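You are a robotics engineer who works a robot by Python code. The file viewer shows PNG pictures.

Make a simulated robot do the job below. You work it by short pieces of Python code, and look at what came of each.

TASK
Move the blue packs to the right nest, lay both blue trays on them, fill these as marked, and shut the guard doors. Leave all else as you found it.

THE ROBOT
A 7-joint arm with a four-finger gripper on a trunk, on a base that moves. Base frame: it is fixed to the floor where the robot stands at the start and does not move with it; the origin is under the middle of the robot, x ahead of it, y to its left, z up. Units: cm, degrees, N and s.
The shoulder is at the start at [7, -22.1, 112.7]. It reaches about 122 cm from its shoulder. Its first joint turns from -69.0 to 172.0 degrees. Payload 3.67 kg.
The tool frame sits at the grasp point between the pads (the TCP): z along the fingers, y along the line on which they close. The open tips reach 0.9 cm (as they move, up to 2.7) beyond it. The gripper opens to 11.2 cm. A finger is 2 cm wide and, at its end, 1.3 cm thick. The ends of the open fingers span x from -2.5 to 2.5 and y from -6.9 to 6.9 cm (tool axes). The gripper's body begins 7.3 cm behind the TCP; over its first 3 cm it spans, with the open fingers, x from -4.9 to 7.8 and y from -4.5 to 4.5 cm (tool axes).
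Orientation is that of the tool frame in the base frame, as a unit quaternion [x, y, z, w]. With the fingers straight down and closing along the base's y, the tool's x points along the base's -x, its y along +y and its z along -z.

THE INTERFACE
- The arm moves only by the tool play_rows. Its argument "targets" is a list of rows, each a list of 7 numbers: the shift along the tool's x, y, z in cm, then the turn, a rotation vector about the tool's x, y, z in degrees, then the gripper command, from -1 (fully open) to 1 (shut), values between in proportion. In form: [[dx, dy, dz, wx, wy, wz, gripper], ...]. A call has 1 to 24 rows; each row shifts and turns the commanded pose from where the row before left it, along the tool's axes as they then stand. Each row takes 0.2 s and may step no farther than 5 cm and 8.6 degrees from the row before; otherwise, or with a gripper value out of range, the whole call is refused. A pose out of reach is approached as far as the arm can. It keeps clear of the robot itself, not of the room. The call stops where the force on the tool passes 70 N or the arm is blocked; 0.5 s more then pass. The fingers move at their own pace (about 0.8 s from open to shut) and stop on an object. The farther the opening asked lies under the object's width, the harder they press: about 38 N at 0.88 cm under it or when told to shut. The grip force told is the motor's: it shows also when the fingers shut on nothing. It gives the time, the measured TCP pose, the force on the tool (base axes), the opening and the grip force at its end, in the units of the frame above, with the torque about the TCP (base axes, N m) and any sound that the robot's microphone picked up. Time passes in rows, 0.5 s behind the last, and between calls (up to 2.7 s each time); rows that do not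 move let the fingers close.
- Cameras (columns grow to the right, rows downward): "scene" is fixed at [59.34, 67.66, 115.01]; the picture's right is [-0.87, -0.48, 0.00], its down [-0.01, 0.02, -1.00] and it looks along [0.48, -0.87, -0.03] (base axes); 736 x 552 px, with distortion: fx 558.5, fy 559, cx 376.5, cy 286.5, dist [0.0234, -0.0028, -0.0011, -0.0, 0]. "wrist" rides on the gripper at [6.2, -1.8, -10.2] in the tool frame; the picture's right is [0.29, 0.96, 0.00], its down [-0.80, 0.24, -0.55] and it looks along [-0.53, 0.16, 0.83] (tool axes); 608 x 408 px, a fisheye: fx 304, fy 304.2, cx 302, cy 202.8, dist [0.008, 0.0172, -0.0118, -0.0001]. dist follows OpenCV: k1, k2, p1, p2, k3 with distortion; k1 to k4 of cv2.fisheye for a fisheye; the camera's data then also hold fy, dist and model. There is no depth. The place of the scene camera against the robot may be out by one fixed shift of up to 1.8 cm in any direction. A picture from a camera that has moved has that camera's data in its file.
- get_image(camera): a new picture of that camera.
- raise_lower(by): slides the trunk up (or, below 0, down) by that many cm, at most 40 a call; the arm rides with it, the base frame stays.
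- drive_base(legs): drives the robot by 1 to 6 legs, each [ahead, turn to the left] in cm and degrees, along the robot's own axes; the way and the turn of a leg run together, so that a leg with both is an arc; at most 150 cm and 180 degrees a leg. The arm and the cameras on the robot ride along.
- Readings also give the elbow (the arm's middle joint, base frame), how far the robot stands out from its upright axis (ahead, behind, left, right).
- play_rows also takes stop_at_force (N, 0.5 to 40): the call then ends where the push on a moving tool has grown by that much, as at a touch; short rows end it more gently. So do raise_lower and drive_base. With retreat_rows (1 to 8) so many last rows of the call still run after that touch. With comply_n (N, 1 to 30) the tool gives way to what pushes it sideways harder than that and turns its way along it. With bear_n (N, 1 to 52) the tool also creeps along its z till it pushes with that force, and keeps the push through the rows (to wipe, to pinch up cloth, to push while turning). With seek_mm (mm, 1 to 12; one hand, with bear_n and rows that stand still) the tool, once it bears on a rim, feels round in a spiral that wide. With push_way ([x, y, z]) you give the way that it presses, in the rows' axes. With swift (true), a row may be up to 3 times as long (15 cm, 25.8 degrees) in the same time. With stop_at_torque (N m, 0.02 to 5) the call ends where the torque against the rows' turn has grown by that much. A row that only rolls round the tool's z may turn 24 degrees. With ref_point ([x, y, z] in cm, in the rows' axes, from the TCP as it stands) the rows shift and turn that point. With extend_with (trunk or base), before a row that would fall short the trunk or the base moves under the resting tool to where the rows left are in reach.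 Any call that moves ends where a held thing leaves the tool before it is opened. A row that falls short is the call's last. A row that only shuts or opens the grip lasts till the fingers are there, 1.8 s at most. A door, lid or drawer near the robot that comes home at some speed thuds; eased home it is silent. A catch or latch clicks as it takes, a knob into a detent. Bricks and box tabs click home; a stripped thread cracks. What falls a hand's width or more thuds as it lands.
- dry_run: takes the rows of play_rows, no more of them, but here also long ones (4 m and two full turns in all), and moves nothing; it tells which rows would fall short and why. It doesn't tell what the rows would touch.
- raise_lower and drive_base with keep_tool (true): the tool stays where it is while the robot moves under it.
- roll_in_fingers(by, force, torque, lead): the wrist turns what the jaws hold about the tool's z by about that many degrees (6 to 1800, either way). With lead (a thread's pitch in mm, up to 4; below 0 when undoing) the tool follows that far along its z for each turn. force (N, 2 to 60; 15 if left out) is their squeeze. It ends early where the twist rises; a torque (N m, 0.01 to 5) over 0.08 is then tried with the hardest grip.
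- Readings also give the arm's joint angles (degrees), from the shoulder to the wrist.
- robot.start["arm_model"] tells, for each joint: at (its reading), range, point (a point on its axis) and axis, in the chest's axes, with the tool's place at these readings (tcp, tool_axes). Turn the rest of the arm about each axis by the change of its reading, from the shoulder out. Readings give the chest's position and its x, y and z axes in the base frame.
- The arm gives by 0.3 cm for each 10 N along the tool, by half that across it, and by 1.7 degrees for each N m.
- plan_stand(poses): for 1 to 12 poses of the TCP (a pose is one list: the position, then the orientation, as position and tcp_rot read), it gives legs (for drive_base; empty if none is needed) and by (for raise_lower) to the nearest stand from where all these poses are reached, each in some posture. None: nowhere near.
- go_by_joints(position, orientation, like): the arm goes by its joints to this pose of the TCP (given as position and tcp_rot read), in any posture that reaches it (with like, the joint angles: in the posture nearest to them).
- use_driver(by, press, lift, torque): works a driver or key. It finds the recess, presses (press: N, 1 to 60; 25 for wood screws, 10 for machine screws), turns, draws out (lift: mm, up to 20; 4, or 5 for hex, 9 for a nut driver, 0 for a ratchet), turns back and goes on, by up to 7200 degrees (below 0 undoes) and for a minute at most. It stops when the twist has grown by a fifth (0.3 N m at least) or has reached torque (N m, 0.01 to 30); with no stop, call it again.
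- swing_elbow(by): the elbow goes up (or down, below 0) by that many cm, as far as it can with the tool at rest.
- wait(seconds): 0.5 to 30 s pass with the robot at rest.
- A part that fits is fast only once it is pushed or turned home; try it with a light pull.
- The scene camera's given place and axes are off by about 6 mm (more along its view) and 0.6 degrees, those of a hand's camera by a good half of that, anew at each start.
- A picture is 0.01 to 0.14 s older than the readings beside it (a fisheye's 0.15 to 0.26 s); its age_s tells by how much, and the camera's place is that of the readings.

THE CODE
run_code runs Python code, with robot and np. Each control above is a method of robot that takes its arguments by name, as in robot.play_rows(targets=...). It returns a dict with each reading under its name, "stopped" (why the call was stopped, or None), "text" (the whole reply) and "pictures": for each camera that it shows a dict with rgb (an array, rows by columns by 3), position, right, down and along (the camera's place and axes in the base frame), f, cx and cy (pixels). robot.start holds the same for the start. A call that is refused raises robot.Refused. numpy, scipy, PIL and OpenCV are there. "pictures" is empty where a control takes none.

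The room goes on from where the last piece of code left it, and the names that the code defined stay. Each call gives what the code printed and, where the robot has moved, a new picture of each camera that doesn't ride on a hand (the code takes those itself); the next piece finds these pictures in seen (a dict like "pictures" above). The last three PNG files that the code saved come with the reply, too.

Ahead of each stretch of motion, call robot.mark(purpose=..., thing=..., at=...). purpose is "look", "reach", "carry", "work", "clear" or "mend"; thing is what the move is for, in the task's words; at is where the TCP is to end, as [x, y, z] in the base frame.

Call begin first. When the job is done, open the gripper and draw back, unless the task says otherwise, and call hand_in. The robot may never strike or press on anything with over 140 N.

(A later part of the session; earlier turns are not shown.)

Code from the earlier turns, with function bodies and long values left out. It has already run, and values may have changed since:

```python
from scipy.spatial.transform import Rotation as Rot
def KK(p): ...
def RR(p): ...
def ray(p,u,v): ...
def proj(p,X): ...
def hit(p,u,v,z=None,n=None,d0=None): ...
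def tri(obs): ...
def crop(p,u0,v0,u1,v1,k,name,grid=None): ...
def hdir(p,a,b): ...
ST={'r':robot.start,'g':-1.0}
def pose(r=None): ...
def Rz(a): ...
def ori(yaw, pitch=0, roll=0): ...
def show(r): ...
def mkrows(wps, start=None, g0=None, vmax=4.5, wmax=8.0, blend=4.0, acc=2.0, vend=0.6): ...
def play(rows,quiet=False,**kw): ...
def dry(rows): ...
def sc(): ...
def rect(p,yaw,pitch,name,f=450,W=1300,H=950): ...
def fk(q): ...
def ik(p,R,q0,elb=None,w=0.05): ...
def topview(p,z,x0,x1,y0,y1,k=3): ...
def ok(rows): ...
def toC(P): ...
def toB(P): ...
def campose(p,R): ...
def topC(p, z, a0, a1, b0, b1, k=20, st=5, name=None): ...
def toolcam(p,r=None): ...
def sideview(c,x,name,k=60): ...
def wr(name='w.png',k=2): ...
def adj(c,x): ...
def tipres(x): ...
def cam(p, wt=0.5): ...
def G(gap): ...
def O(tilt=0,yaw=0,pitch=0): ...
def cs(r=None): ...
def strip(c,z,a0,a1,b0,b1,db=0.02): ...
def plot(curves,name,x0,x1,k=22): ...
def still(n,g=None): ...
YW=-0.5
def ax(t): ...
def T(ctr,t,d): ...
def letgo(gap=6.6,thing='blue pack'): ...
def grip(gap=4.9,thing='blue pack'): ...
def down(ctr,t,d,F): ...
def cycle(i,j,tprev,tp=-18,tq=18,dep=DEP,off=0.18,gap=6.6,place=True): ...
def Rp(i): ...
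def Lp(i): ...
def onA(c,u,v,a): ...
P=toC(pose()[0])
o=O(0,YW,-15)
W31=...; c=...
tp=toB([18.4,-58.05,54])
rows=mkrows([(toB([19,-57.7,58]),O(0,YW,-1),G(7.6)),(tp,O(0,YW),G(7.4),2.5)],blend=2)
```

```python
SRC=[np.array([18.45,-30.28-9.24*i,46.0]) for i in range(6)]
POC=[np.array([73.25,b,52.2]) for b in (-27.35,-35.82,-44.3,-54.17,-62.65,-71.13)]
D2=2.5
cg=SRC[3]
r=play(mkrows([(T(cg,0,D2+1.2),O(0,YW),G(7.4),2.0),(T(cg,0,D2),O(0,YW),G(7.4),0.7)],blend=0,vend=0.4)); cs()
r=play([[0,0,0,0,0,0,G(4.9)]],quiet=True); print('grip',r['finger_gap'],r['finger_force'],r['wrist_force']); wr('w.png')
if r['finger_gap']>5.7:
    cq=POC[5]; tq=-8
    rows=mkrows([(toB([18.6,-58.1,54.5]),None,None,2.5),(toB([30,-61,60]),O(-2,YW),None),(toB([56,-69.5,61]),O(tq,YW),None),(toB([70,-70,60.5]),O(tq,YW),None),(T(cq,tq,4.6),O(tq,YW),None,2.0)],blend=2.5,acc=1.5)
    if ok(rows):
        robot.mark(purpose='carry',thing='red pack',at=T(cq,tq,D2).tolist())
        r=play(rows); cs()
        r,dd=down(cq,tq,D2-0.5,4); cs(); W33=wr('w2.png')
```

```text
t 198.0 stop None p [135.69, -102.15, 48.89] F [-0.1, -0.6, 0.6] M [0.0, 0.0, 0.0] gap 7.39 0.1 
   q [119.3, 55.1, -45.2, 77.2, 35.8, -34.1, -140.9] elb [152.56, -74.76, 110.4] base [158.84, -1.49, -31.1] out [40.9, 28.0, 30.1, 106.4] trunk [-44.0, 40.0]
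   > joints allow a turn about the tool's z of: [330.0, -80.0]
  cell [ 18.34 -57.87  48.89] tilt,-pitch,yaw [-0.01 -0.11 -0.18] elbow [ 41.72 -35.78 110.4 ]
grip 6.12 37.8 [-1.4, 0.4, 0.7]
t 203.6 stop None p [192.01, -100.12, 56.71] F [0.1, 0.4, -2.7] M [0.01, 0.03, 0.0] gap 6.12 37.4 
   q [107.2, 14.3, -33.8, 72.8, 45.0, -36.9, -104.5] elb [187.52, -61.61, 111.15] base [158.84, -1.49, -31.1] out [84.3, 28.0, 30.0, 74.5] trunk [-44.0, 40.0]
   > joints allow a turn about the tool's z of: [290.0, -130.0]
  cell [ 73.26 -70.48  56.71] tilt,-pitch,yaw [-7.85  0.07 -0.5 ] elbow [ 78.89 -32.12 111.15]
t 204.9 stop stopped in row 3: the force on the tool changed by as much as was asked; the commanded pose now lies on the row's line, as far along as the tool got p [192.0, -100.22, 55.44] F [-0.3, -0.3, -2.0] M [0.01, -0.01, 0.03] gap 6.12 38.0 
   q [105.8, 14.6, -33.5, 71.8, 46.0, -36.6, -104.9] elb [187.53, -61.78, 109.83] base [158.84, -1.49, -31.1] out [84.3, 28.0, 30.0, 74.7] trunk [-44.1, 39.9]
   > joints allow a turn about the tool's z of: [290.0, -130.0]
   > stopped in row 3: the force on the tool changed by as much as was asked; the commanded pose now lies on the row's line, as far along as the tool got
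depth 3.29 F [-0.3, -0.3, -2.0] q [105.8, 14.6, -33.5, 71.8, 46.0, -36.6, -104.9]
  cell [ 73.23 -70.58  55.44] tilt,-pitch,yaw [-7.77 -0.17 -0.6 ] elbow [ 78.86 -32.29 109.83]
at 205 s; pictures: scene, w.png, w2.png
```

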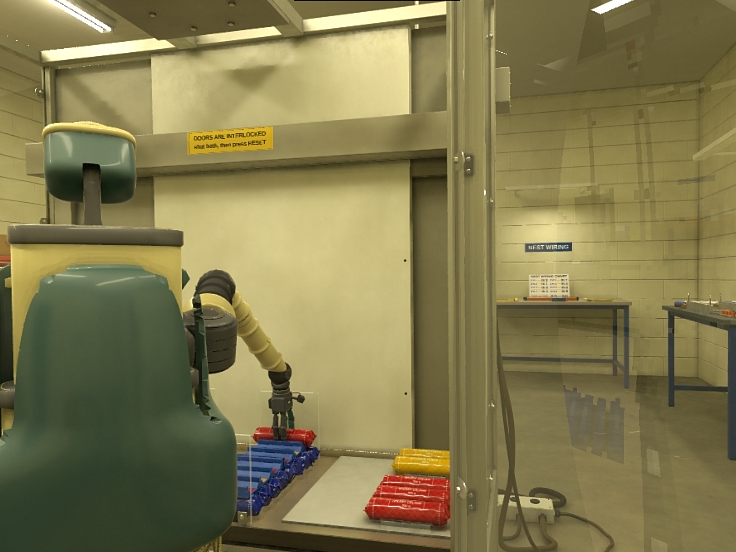

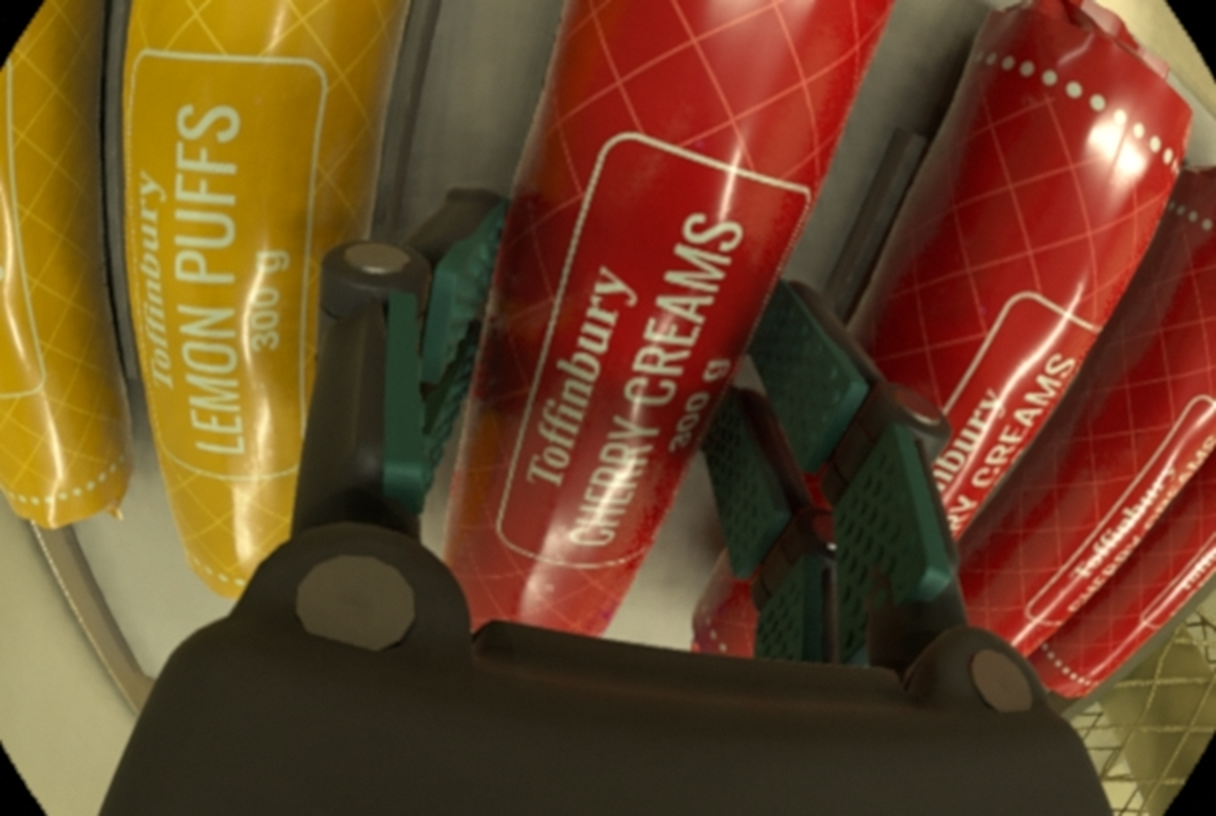

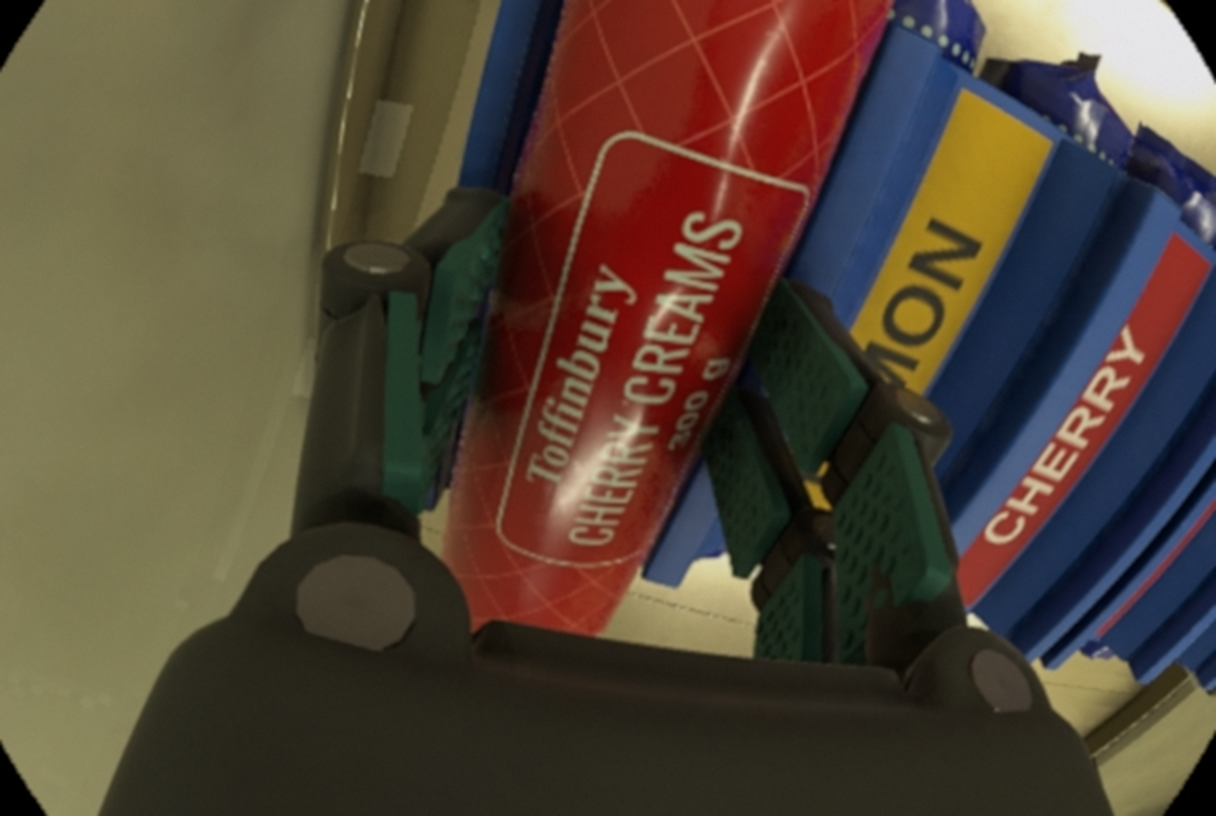

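```python
for p in POC: p[2]=52.45
def cycle2(i,j,tprev,tp=0,tq=0,thing='red pack',prev='red pack',gap=7.4):
    letgo(6.9,prev)
    P=toC(pose()[0]); cg=SRC[i]; H=toC(T(cg,tp,8)); up=P-5.5*ax(tprev)
    f=lambda s: up[1]+(H[1]-up[1])*s
    rows=mkrows([(toB(up),None,G(6.9),3.0),(toB([62,f(0.15),61.5]),O(tprev+(tp-tprev)*0.2,YW),G(gap)),(toB([25,f(0.95),57.5]),O(tp+(tprev-tp)*0.05,YW),G(gap)),(toB(H),O(tp,YW),G(gap),3.0),(T(cg,tp,D2+1.2),O(tp,YW),G(gap),2.0),(T(cg,tp,D2),O(tp,YW),G(gap),0.7)],blend=2.5,vend=0.4)
    if not ok(rows) or len(rows)>24: print('len',len(rows)); return False
    robot.mark(purpose='reach',thing=thing,at=T(cg,tp,D2).tolist())
    r=play(rows); cs()
    if r['stopped'] or np.linalg.norm(r['wrist_force'])>12: wr('w.png'); return False
    d1=float(np.dot(toC(pose()[0])-cg,-ax(tp)))
    r=play([[0,0,0,0,0,0,G(4.9)]],quiet=True); d2=float(np.dot(toC(pose()[0])-cg,-ax(tp))); dep=(d1+d2)/2
    print('grip',r['finger_gap'],r['finger_force'],r['wrist_force'],d1,d2); wr('w.png')
    if r['finger_gap']<5.7: return False
    return carry2(i,j,tp,tq,dep,thing)
def carry2(i,j,tp,tq,dep,thing):
    cg=SRC[i]; cq=POC[j]; U=toC(T(cg,tp,8.5)); V=toC(T(cq,tq,8.0)); f=lambda s: U[1]+(V[1]-U[1])*s
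    rows=mkrows([(toB(U),None,None,2.5),(toB([29,f(0.2),60]),O(tp+(tq-tp)*0.2,YW),None),(toB([50,f(0.85),62.3]),O(tp+(tq-tp)*0.8,YW),None),(toB([68,f(1),62.3]),O(tq,YW),None),(toB(V),O(tq,YW),None,3.0),(T(cq,tq,dep+1.2),O(tq,YW),None,2.0),(T(cq,tq,dep-0.05),O(tq,YW),None,0.6)],blend=2.5,acc=1.5,vend=0.3)
    if not ok(rows) or len(rows)>24: print('len',len(rows)); return False
    robot.mark(purpose='carry',thing=thing,at=T(cq,tq,dep).tolist())
    r=play(rows); cs(); print(len(rows),'rows','depth',float(np.dot(toC(pose()[0])-cq,-ax(tq))),'of',dep); wr('w2.png')
    return not r['stopped'] and r['finger_gap']>5.5
print(cycle2(5,4,-8,tp=-15,tq=0,thing='yellow pack',gap=7.0))
```

```text
t 211.0 stop None p [140.17, -119.6, 48.65] F [-2.0, 5.2, 1.5] M [0.17, 0.03, 0.07] gap 7.01 2.8 
   q [101.2, 59.6, -28.4, 49.5, 38.6, -36.4, -134.7] elb [151.29, -76.09, 100.87] base [158.83, -1.49, -31.1] out [50.4, 28.0, 30.1, 116.8] trunk [-44.1, 39.9]
   > joints allow a turn about the tool's z of: [310.0, -60.0]
  cell [ 18.15 -75.88  48.65] tilt,-pitch,yaw [-14.83  -0.07  -0.4 ] elbow [ 40.15 -36.73 100.87]
grip 6.27 38.0 [-3.4, 3.8, 0.8] 2.7142661384406144 2.7808288684648654
t 216.4 stop None p [190.27, -92.43, 54.81] F [-0.9, 0.2, -0.1] M [-0.03, 0.13, -0.06] gap 6.27 37.9 
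   q [109.0, 12.0, -32.3, 81.4, 45.6, -38.5, -106.5] elb [188.95, -60.04, 112.88] base [158.84, -1.49, -31.1] out [80.2, 28.0, 30.0, 69.9] trunk [-44.1, 39.9]
   > joints allow a turn about the tool's z of: [290.0, -130.0]
  cell [ 73.57 -62.61  54.81] tilt,-pitch,yaw [-0.34  0.04 -0.3 ] elbow [ 80.68 -30.98 112.88]
22 rows depth 2.3599999999999994 of 2.74754750345274
True
at 217 s; pictures: scene, w.png, w2.png
```

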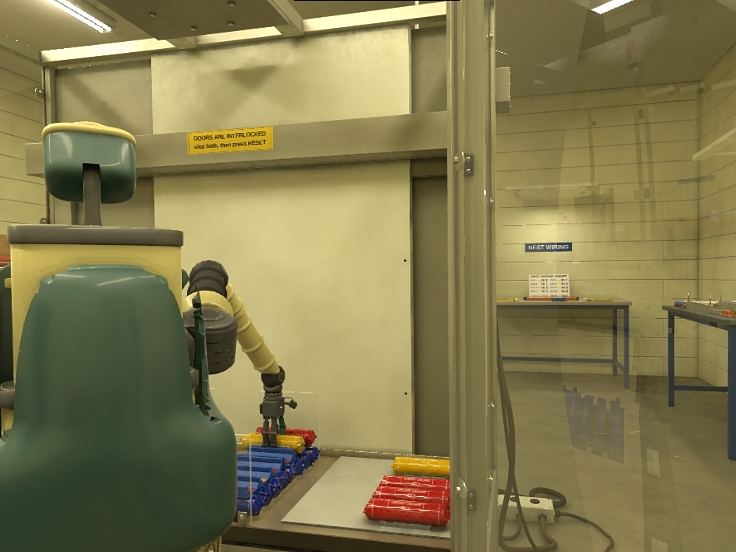

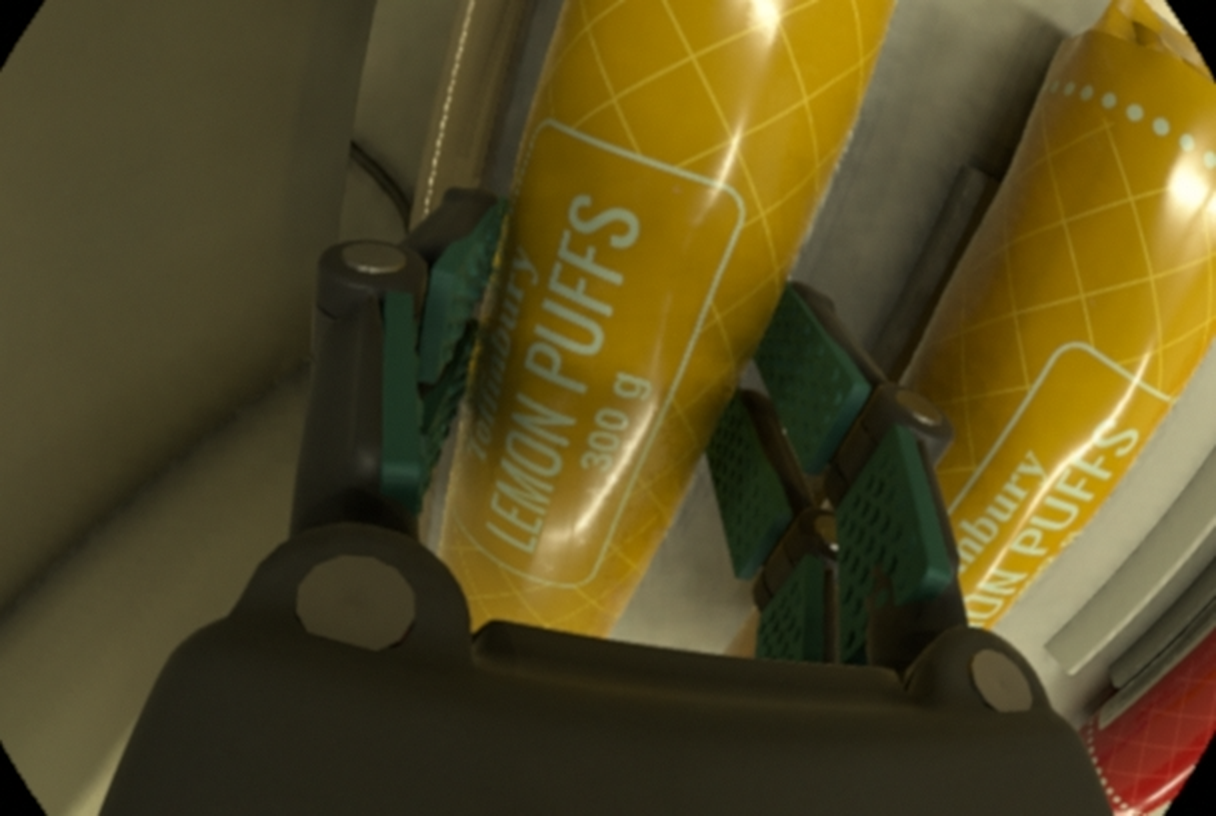

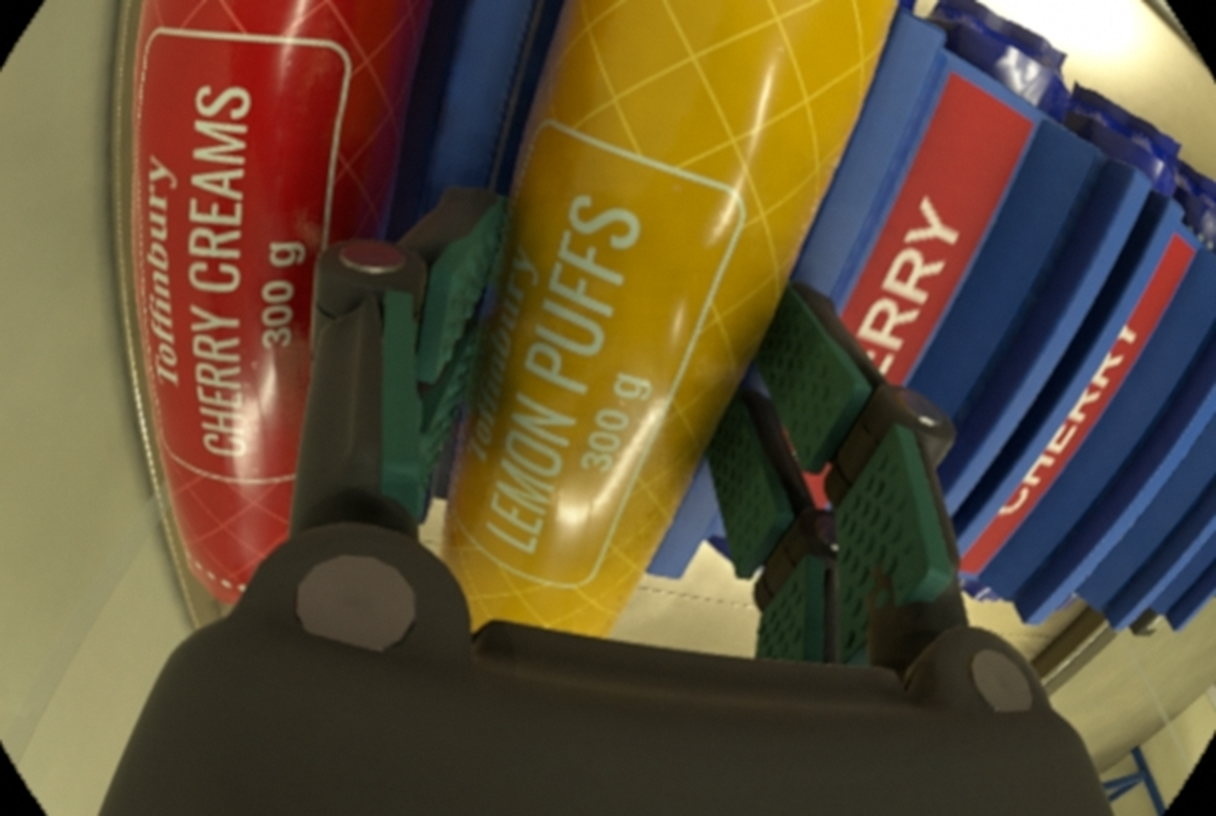

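```python
a=cycle2(2,3,0,prev='yellow pack'); print(a)
if a: print(cycle2(1,2,0))
```

```text
t 223.2 stop None p [133.53, -93.11, 48.15] F [0.0, -0.8, 0.4] M [0.0, -0.02, -0.01] gap 7.4 0.0 
   q [130.7, 57.7, -50.4, 90.0, 34.6, -23.6, -146.8] elb [147.95, -73.72, 114.05] base [158.84, -1.49, -31.1] out [35.6, 28.0, 30.1, 99.8] trunk [-44.1, 39.9]
   > joints allow a turn about the tool's z of: [340.0, -80.0]
  cell [ 18.59 -48.58  48.15] tilt,-pitch,yaw [-0.23  0.03 -0.75] elbow [ 37.54 -33.58 114.05]
grip 6.26 38.1 [-3.1, 3.9, 1.2] 2.1499999999999986 2.289999999999999
t 228.8 stop None p [187.87, -84.46, 54.55] F [1.0, 1.2, 4.8] M [-0.04, 0.1, -0.12] gap 6.26 38.1 
   q [114.3, 10.7, -28.7, 95.1, 48.6, -29.3, -112.0] elb [188.23, -58.13, 117.1] base [158.84, -1.49, -31.1] out [73.7, 28.0, 30.0, 64.3] trunk [-44.1, 39.9]
   > joints allow a turn about the tool's z of: [300.0, -150.0]
  cell [ 73.32 -54.29  54.55] tilt,-pitch,yaw [-0.47 -0.06 -0.52] elbow [ 80.48 -28.95 117.1 ]
22 rows depth 2.0999999999999943 of 2.219999999999999
True
t 236.2 stop None p [131.2, -84.46, 48.65] F [0.7, 0.9, 1.5] M [0.05, -0.03, 0.0] gap 7.43 0.2 
   q [144.3, 60.0, -59.7, 101.2, 34.5, -14.8, -154.3] elb [142.67, -71.69, 116.84] base [158.84, -1.49, -31.1] out [29.5, 28.0, 30.0, 93.4] trunk [-44.0, 40.0]
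   > joints allow a turn about the tool's z of: [350.0, -70.0]
  cell [ 18.58 -39.62  48.65] tilt,-pitch,yaw [ 0.01  0.11 -0.3 ] elbow [ 32.96 -30.25 116.84]
grip 6.24 37.7 [-2.9, 5.2, 0.8] 2.6499999999999986 2.710000000000001
t 241.5 stop None p [185.64, -75.61, 55.04] F [-0.1, 1.1, -2.2] M [0.03, -0.04, -0.01] gap 6.24 37.8 
   q [120.3, 11.7, -23.1, 108.4, 50.8, -18.2, -116.1] elb [186.38, -57.48, 121.99] base [158.84, -1.49, -31.1] out [66.8, 28.0, 30.0, 57.8] trunk [-44.0, 40.0]
   > joints allow a turn about the tool's z of: [300.0, -160.0]
  cell [ 73.45 -45.16  55.04] tilt,-pitch,yaw [-0.35 -0.07 -1.1 ] elbow [ 78.86 -27.84 121.99]
21 rows depth 2.5899999999999963 of 2.6799999999999997
True
at 242 s; pictures: scene, w.png, w2.png
```

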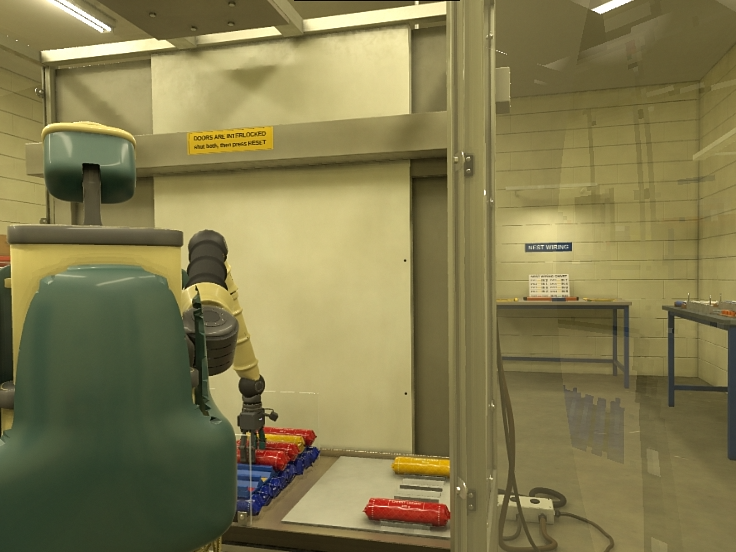

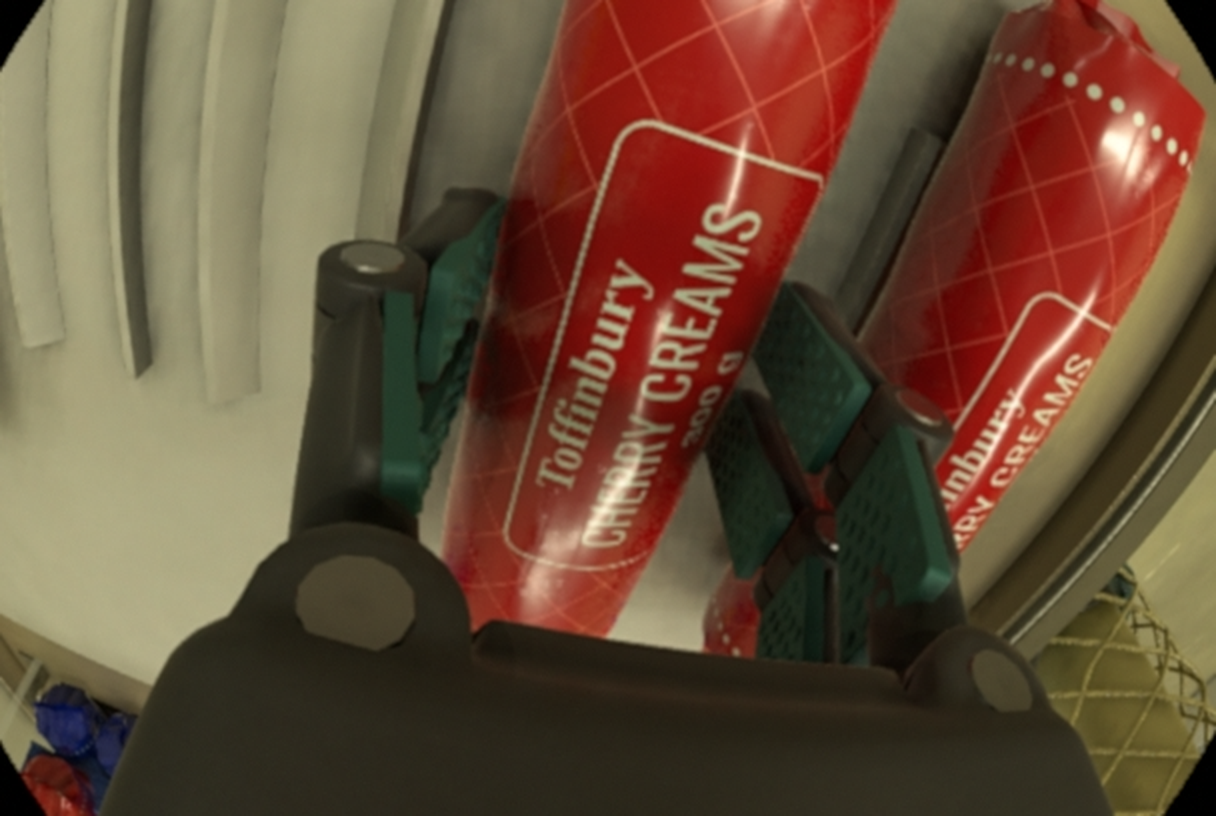

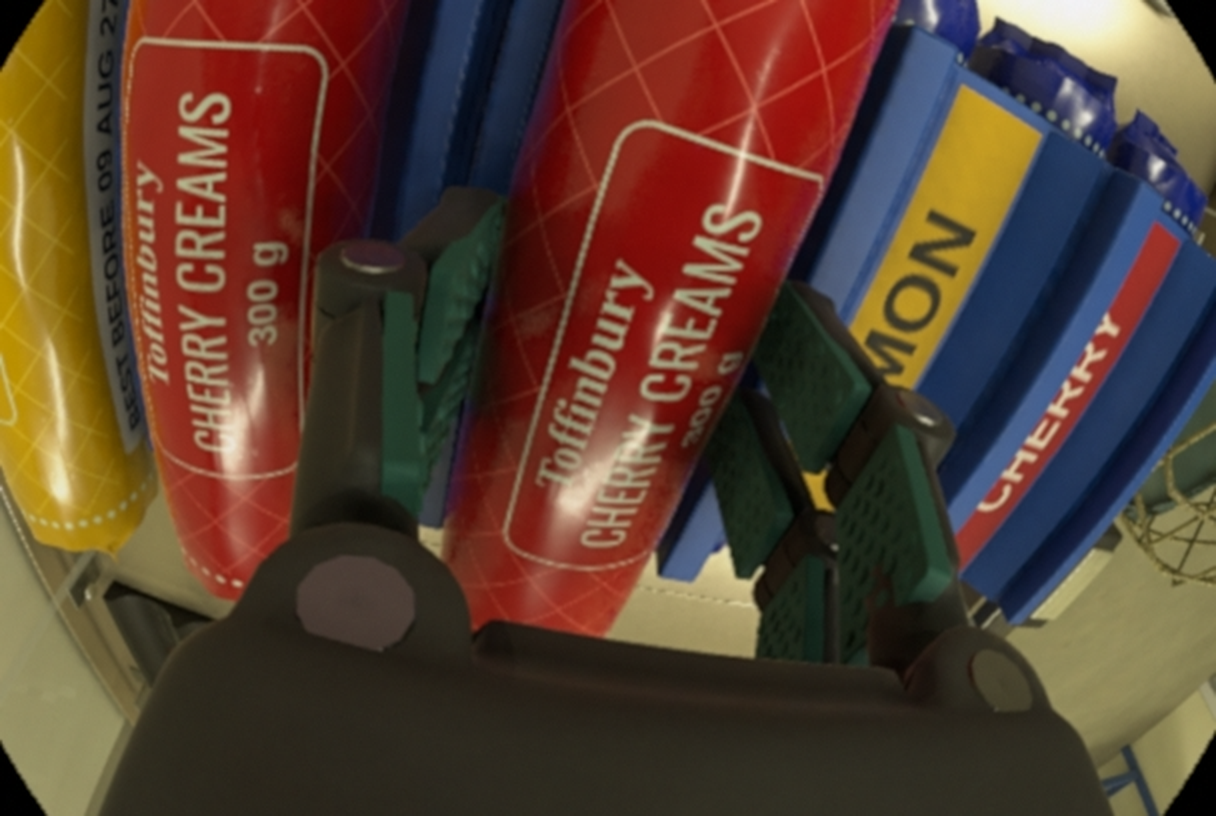

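```python
r=play(mkrows([(T(POC[2],0,2.45),O(0,YW),None,0.5)],vend=0.4),stop_at_force=4); cs()
def avgpose(rs):
    Ps=[np.array(x['position']) for x in rs]; Rs=[Rot.from_quat(x['tcp_rot']) for x in rs]
    return np.mean(Ps,0),Rot.concatenate(Rs).mean()
def cycle2(i,j,tprev,tp=0,tq=0,thing='red pack',prev='red pack',gap=7.4):
    letgo(6.9,prev); c=cam(wr(None)); st=(c['P'],c['R'])
    P=toC(st[0]); cg=SRC[i]; H=toC(T(cg,tp,8)); up=P-5.5*ax(tprev)
    f=lambda s: up[1]+(H[1]-up[1])*s
    rows=mkrows([(toB(up),None,G(6.9),3.0),(toB([62,f(0.15),61.5]),O(tprev+(tp-tprev)*0.2,YW),G(gap)),(toB([25,f(0.95),57.5]),O(tp+(tprev-tp)*0.05,YW),G(gap)),(toB(H),O(tp,YW),G(gap),3.0),(T(cg,tp,D2+1.2),O(tp,YW),G(gap),2.0),(T(cg,tp,D2),O(tp,YW),G(gap),0.7)],start=st,blend=2.5,vend=0.4)
    if not ok(rows) or len(rows)>24: print('len',len(rows)); return False
    robot.mark(purpose='reach',thing=thing,at=T(cg,tp,D2).tolist())
    r=play(rows); cs()
    if r['stopped'] or np.linalg.norm(r['wrist_force'])>12: wr('w.png'); return False
    c=cam(wr(None)); ST['st']=(c['P'],c['R']); dep=float(np.dot(toC(c['P'])-cg,-ax(tp)))
    r=play([[0,0,0,0,0,0,G(4.9)]],quiet=True)
    print('grip',r['finger_gap'],r['finger_force'],r['wrist_force'],dep); wr('w.png')
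    if r['finger_gap']<5.7: return False
    return carry2(i,j,tp,tq,dep,thing)
def carry2(i,j,tp,tq,dep,thing):
    cg=SRC[i]; cq=POC[j]; U=toC(T(cg,tp,8.5)); V=toC(T(cq,tq,8.0)); f=lambda s: U[1]+(V[1]-U[1])*s
    rows=mkrows([(toB(U),None,None,2.5),(toB([29,f(0.2),60]),O(tp+(tq-tp)*0.2,YW),None),(toB([50,f(0.85),62.3]),O(tp+(tq-tp)*0.8,YW),None),(toB([68,f(1),62.3]),O(tq,YW),None),(toB(V),O(tq,YW),None,3.0),(T(cq,tq,dep+1.2),O(tq,YW),None,2.0),(T(cq,tq,dep),O(tq,YW),None,0.6)],start=ST['st'],blend=2.5,acc=1.5,vend=0.3)
    if not ok(rows) or len(rows)>24: print('len',len(rows)); return False
    robot.mark(purpose='carry',thing=thing,at=T(cq,tq,dep).tolist())
    r=play(rows); cs(); print(len(rows),'rows','depth',float(np.dot(toC(pose()[0])-cq,-ax(tq))),'of',dep); wr('w2.png')
    return not r['stopped'] and r['finger_gap']>5.5
print(cycle2(4,1,0,thing='yellow pack'))
```

```text
t 245.4 stop stopped in row 1: the force on the tool changed by as much as was asked; the commanded pose now lies on the row's line, as far along as the tool got p [185.52, -75.52, 54.98] F [-2.8, 1.2, 3.6] M [-0.01, 0.31, -0.07] gap 6.21 37.7 
   q [120.4, 11.8, -23.1, 108.5, 50.7, -18.2, -116.0] elb [186.17, -57.49, 122.14] base [158.84, -1.49, -31.1] out [66.8, 28.0, 30.0, 57.8] trunk [-44.1, 39.9]
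   > joints allow a turn about the tool's z of: [300.0, -160.0]
   > stopped in row 1: the force on the tool changed by as much as was asked; the commanded pose now lies on the row's line, as far along as the tool got
  cell [ 73.36 -45.04  54.98] tilt,-pitch,yaw [-0.35 -0.07 -1.1 ] elbow [ 78.66 -27.79 122.14]
t 251.7 stop None p [137.57, -111.31, 48.5] F [-0.5, 0.2, -0.7] M [0.01, 0.0, -0.05] gap 7.35 0.2 
   q [107.6, 56.1, -38.2, 60.0, 33.0, -43.7, -131.2] elb [153.76, -75.92, 105.07] base [158.83, -1.5, -31.1] out [44.3, 28.0, 30.1, 113.1] trunk [-44.1, 39.9]
   > joints allow a turn about the tool's z of: [310.0, -70.0]
  cell [ 17.78 -67.2   48.5 ] tilt,-pitch,yaw [-0.2   0.26 -0.75] elbow [ 42.58 -37.21 105.07]
grip 6.22 38.1 [-0.5, 2.6, 0.7] 2.580358936454303
t 257.6 stop None p [183.31, -66.29, 55.11] F [-2.0, -1.5, -3.8] M [0.07, -0.11, 0.02] gap 6.22 37.6 
   q [125.3, 15.4, -16.2, 120.5, 51.1, -5.8, -118.4] elb [182.45, -58.7, 124.92] base [158.84, -1.49, -31.1] out [60.9, 28.0, 30.0, 51.0] trunk [-43.6, 40.4]
   > joints allow a turn about the tool's z of: [310.0, -180.0]
  cell [ 73.62 -35.55  55.11] tilt,-pitch,yaw [ 0.13  0.1  -0.41] elbow [ 74.75 -28.   124.92]
24 rows depth 2.6599999999999966 of 2.580358936454303
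True
at 258 s; pictures: scene, w.png, w2.png
```

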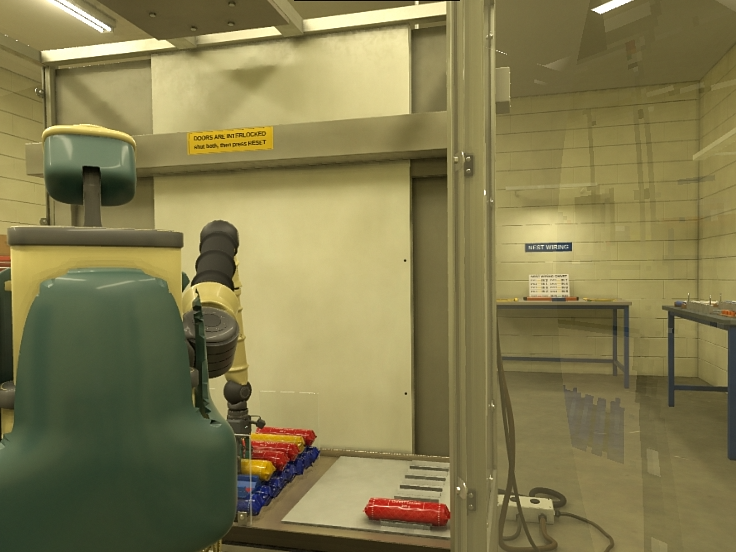

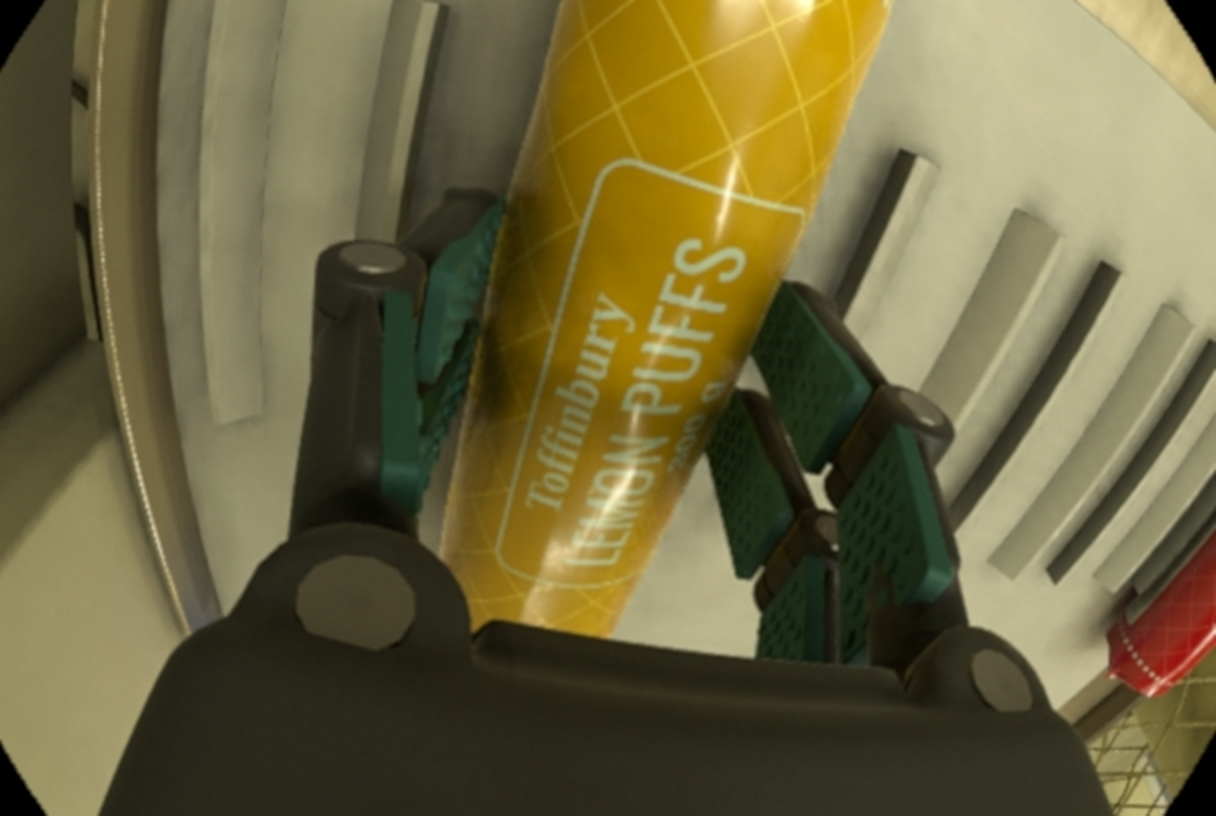

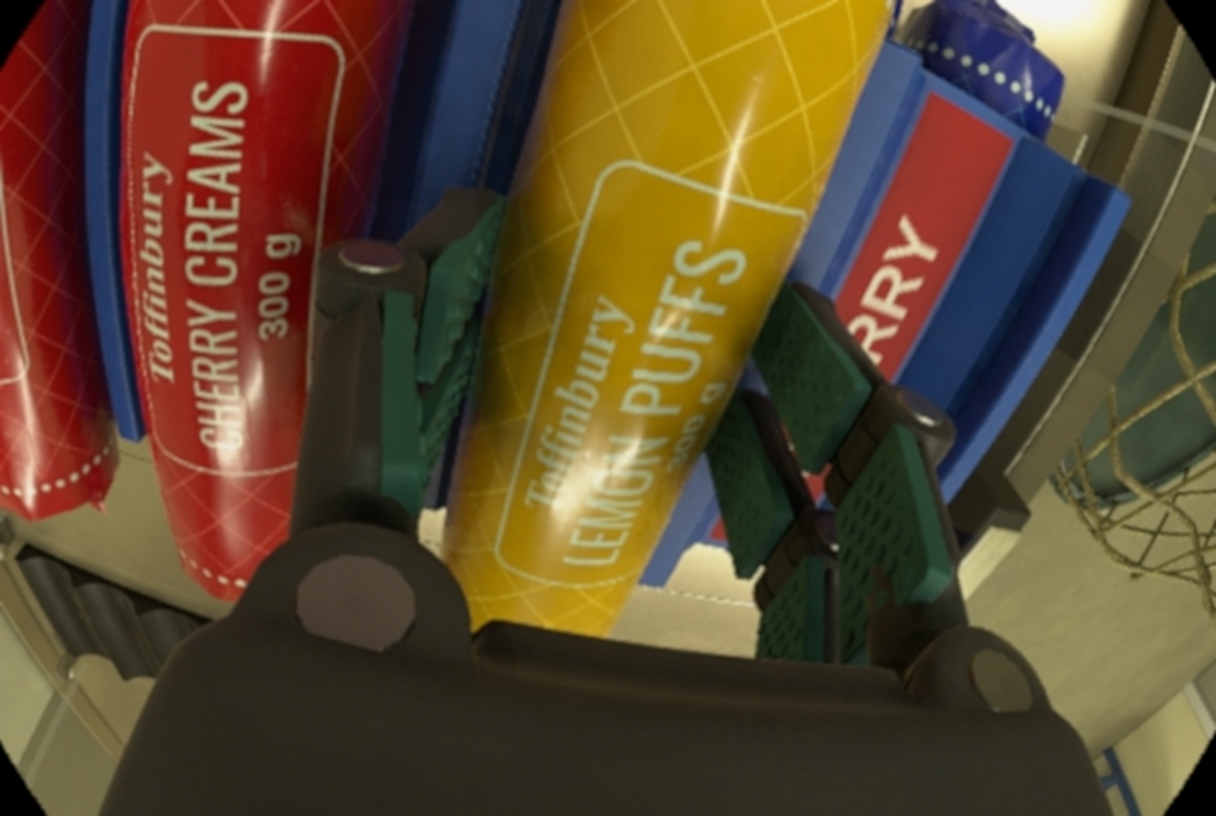

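```python
print(cycle2(0,0,0,tp=0,tq=8,prev='yellow pack'))
```

```text
t 263.2 stop None p [128.63, -75.42, 48.24] F [0.6, 0.4, 1.6] M [-0.01, -0.02, -0.01] gap 7.41 0.0 
   q [166.4, 62.6, -76.6, 111.5, 20.6, -4.6, -149.8] elb [133.68, -68.06, 119.04] base [158.83, -1.49, -31.1] out [28.0, 28.0, 30.0, 87.1] trunk [-43.6, 40.4]
   > joints allow a turn about the tool's z of: [360.0, -50.0]
  cell [ 18.44 -30.22  48.24] tilt,-pitch,yaw [ 0.    0.   -0.64] elbow [ 25.22 -24.42 119.04]
grip 6.29 37.4 [-2.2, 2.8, -0.4] 2.279174265700817
t 268.4 stop None p [181.09, -58.63, 54.88] F [-0.1, 1.2, 6.7] M [-0.41, -0.03, 0.02] gap 6.29 37.8 
   q [125.8, 16.2, -13.6, 126.6, 48.6, -6.2, -115.2] elb [181.7, -59.01, 124.84] base [158.84, -1.49, -31.1] out [59.0, 28.0, 30.0, 46.7] trunk [-43.6, 40.4]
   > joints allow a turn about the tool's z of: [310.0, -170.0]
  cell [ 73.45 -27.58  54.88] tilt,-pitch,yaw [ 7.04 -0.09 -0.5 ] elbow [ 73.95 -28.11 124.84]
22 rows depth 2.438527293665054 of 2.279174265700817
True
at 268 s; pictures: scene, w.png, w2.png
```

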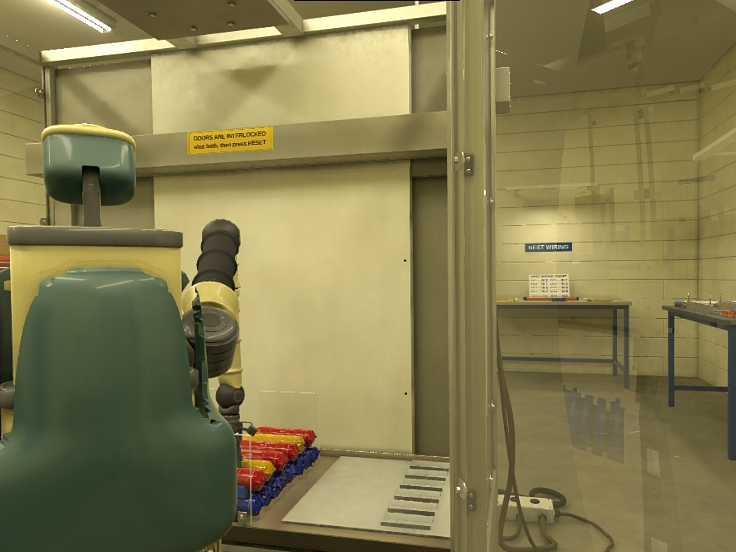

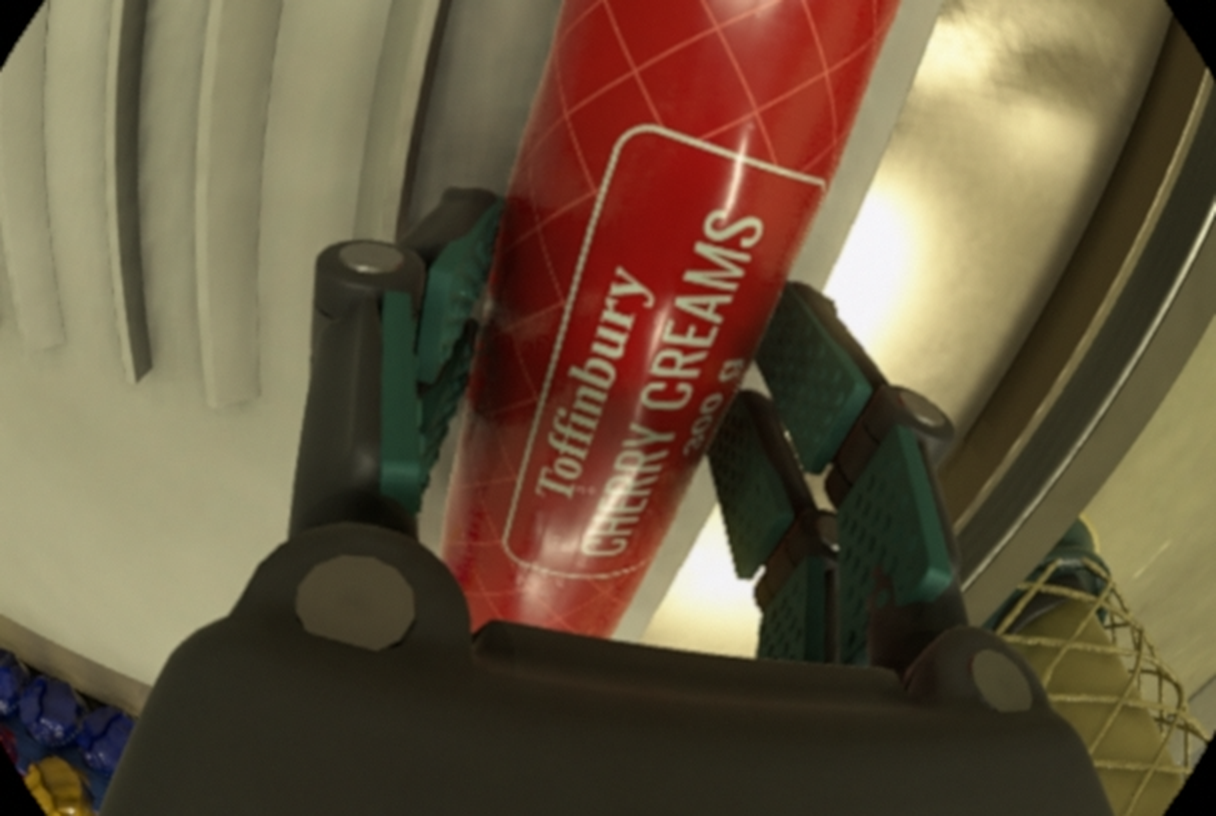

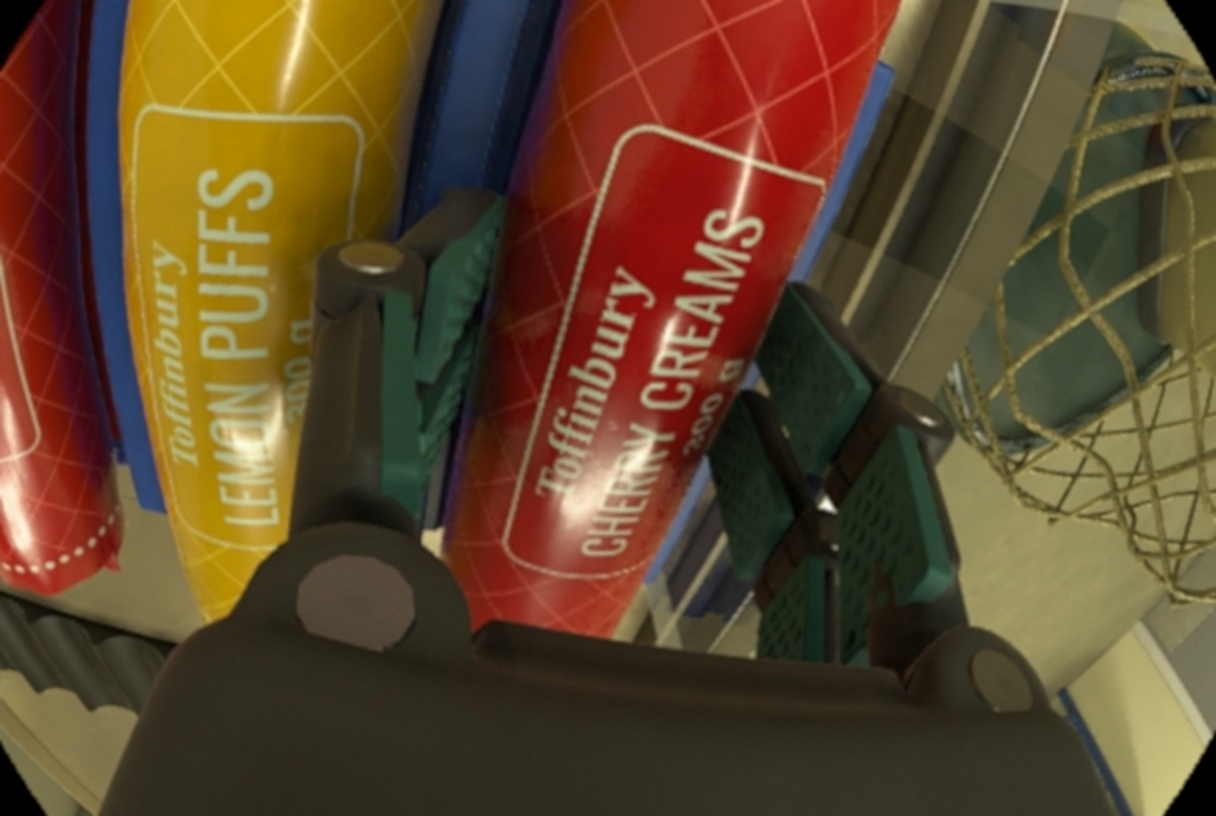

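```python
letgo(6.9,'red pack')
P=toC(pose()[0]); tp=toB([66,-40,88]); o=O(-8,YW,-8)
c=campose(tp,o); print({k:proj(c,toB(v))[0].round().tolist() for k,v in {'FL':[85,-24,52],'FR':[61,-24,52],'BL':[85,-75,52],'BR':[61,-75,52]}.items()})
rows=mkrows([(toB(P-6*ax(8)),None,G(6.9),2.5),(toB([71,-33,72]),O(3,YW,-2),G(9)),(tp,o,-1)],blend=4)
if ok(rows):
    robot.mark(purpose='clear',thing='red pack',at=tp.tolist())
    r=play(rows); cs(); W34=wr('w.png'); c=cam(W34); print(toC(c['position']))
    topC(c,52.4,50,100,-82,-16,17,st=5,name='a.png')
    crop(sc(),220,410,340,530,9,'b.png',10)
```

```text
{'FL': [374.0, 240.0], 'FR': [429.0, 114.0], 'BL': [119.0, 157.0], 'BR': [137.0, 31.0]}
t 272.3 stop None p [177.28, -72.9, 87.34] F [-1.1, -0.6, 0.2] M [0.01, 0.0, 0.01] gap 11.06 0.1 
   q [147.7, -10.2, -43.1, 124.1, 34.0, -35.6, -107.4] elb [182.47, -33.38, 141.15] base [158.84, -1.49, -31.1] out [59.7, 28.0, 30.0, 58.5] trunk [-43.7, 40.3]
   > joints allow a turn about the tool's z of: [30.0, -140.0]
  cell [ 66.08 -40.38  87.34] tilt,-pitch,yaw [-7.31  8.22 -0.63] elbow [ 81.32  -3.55 141.15]
[ 61.55 -41.13  98.42]
at 272 s; pictures: scene, w.png, a.png, b.png
```

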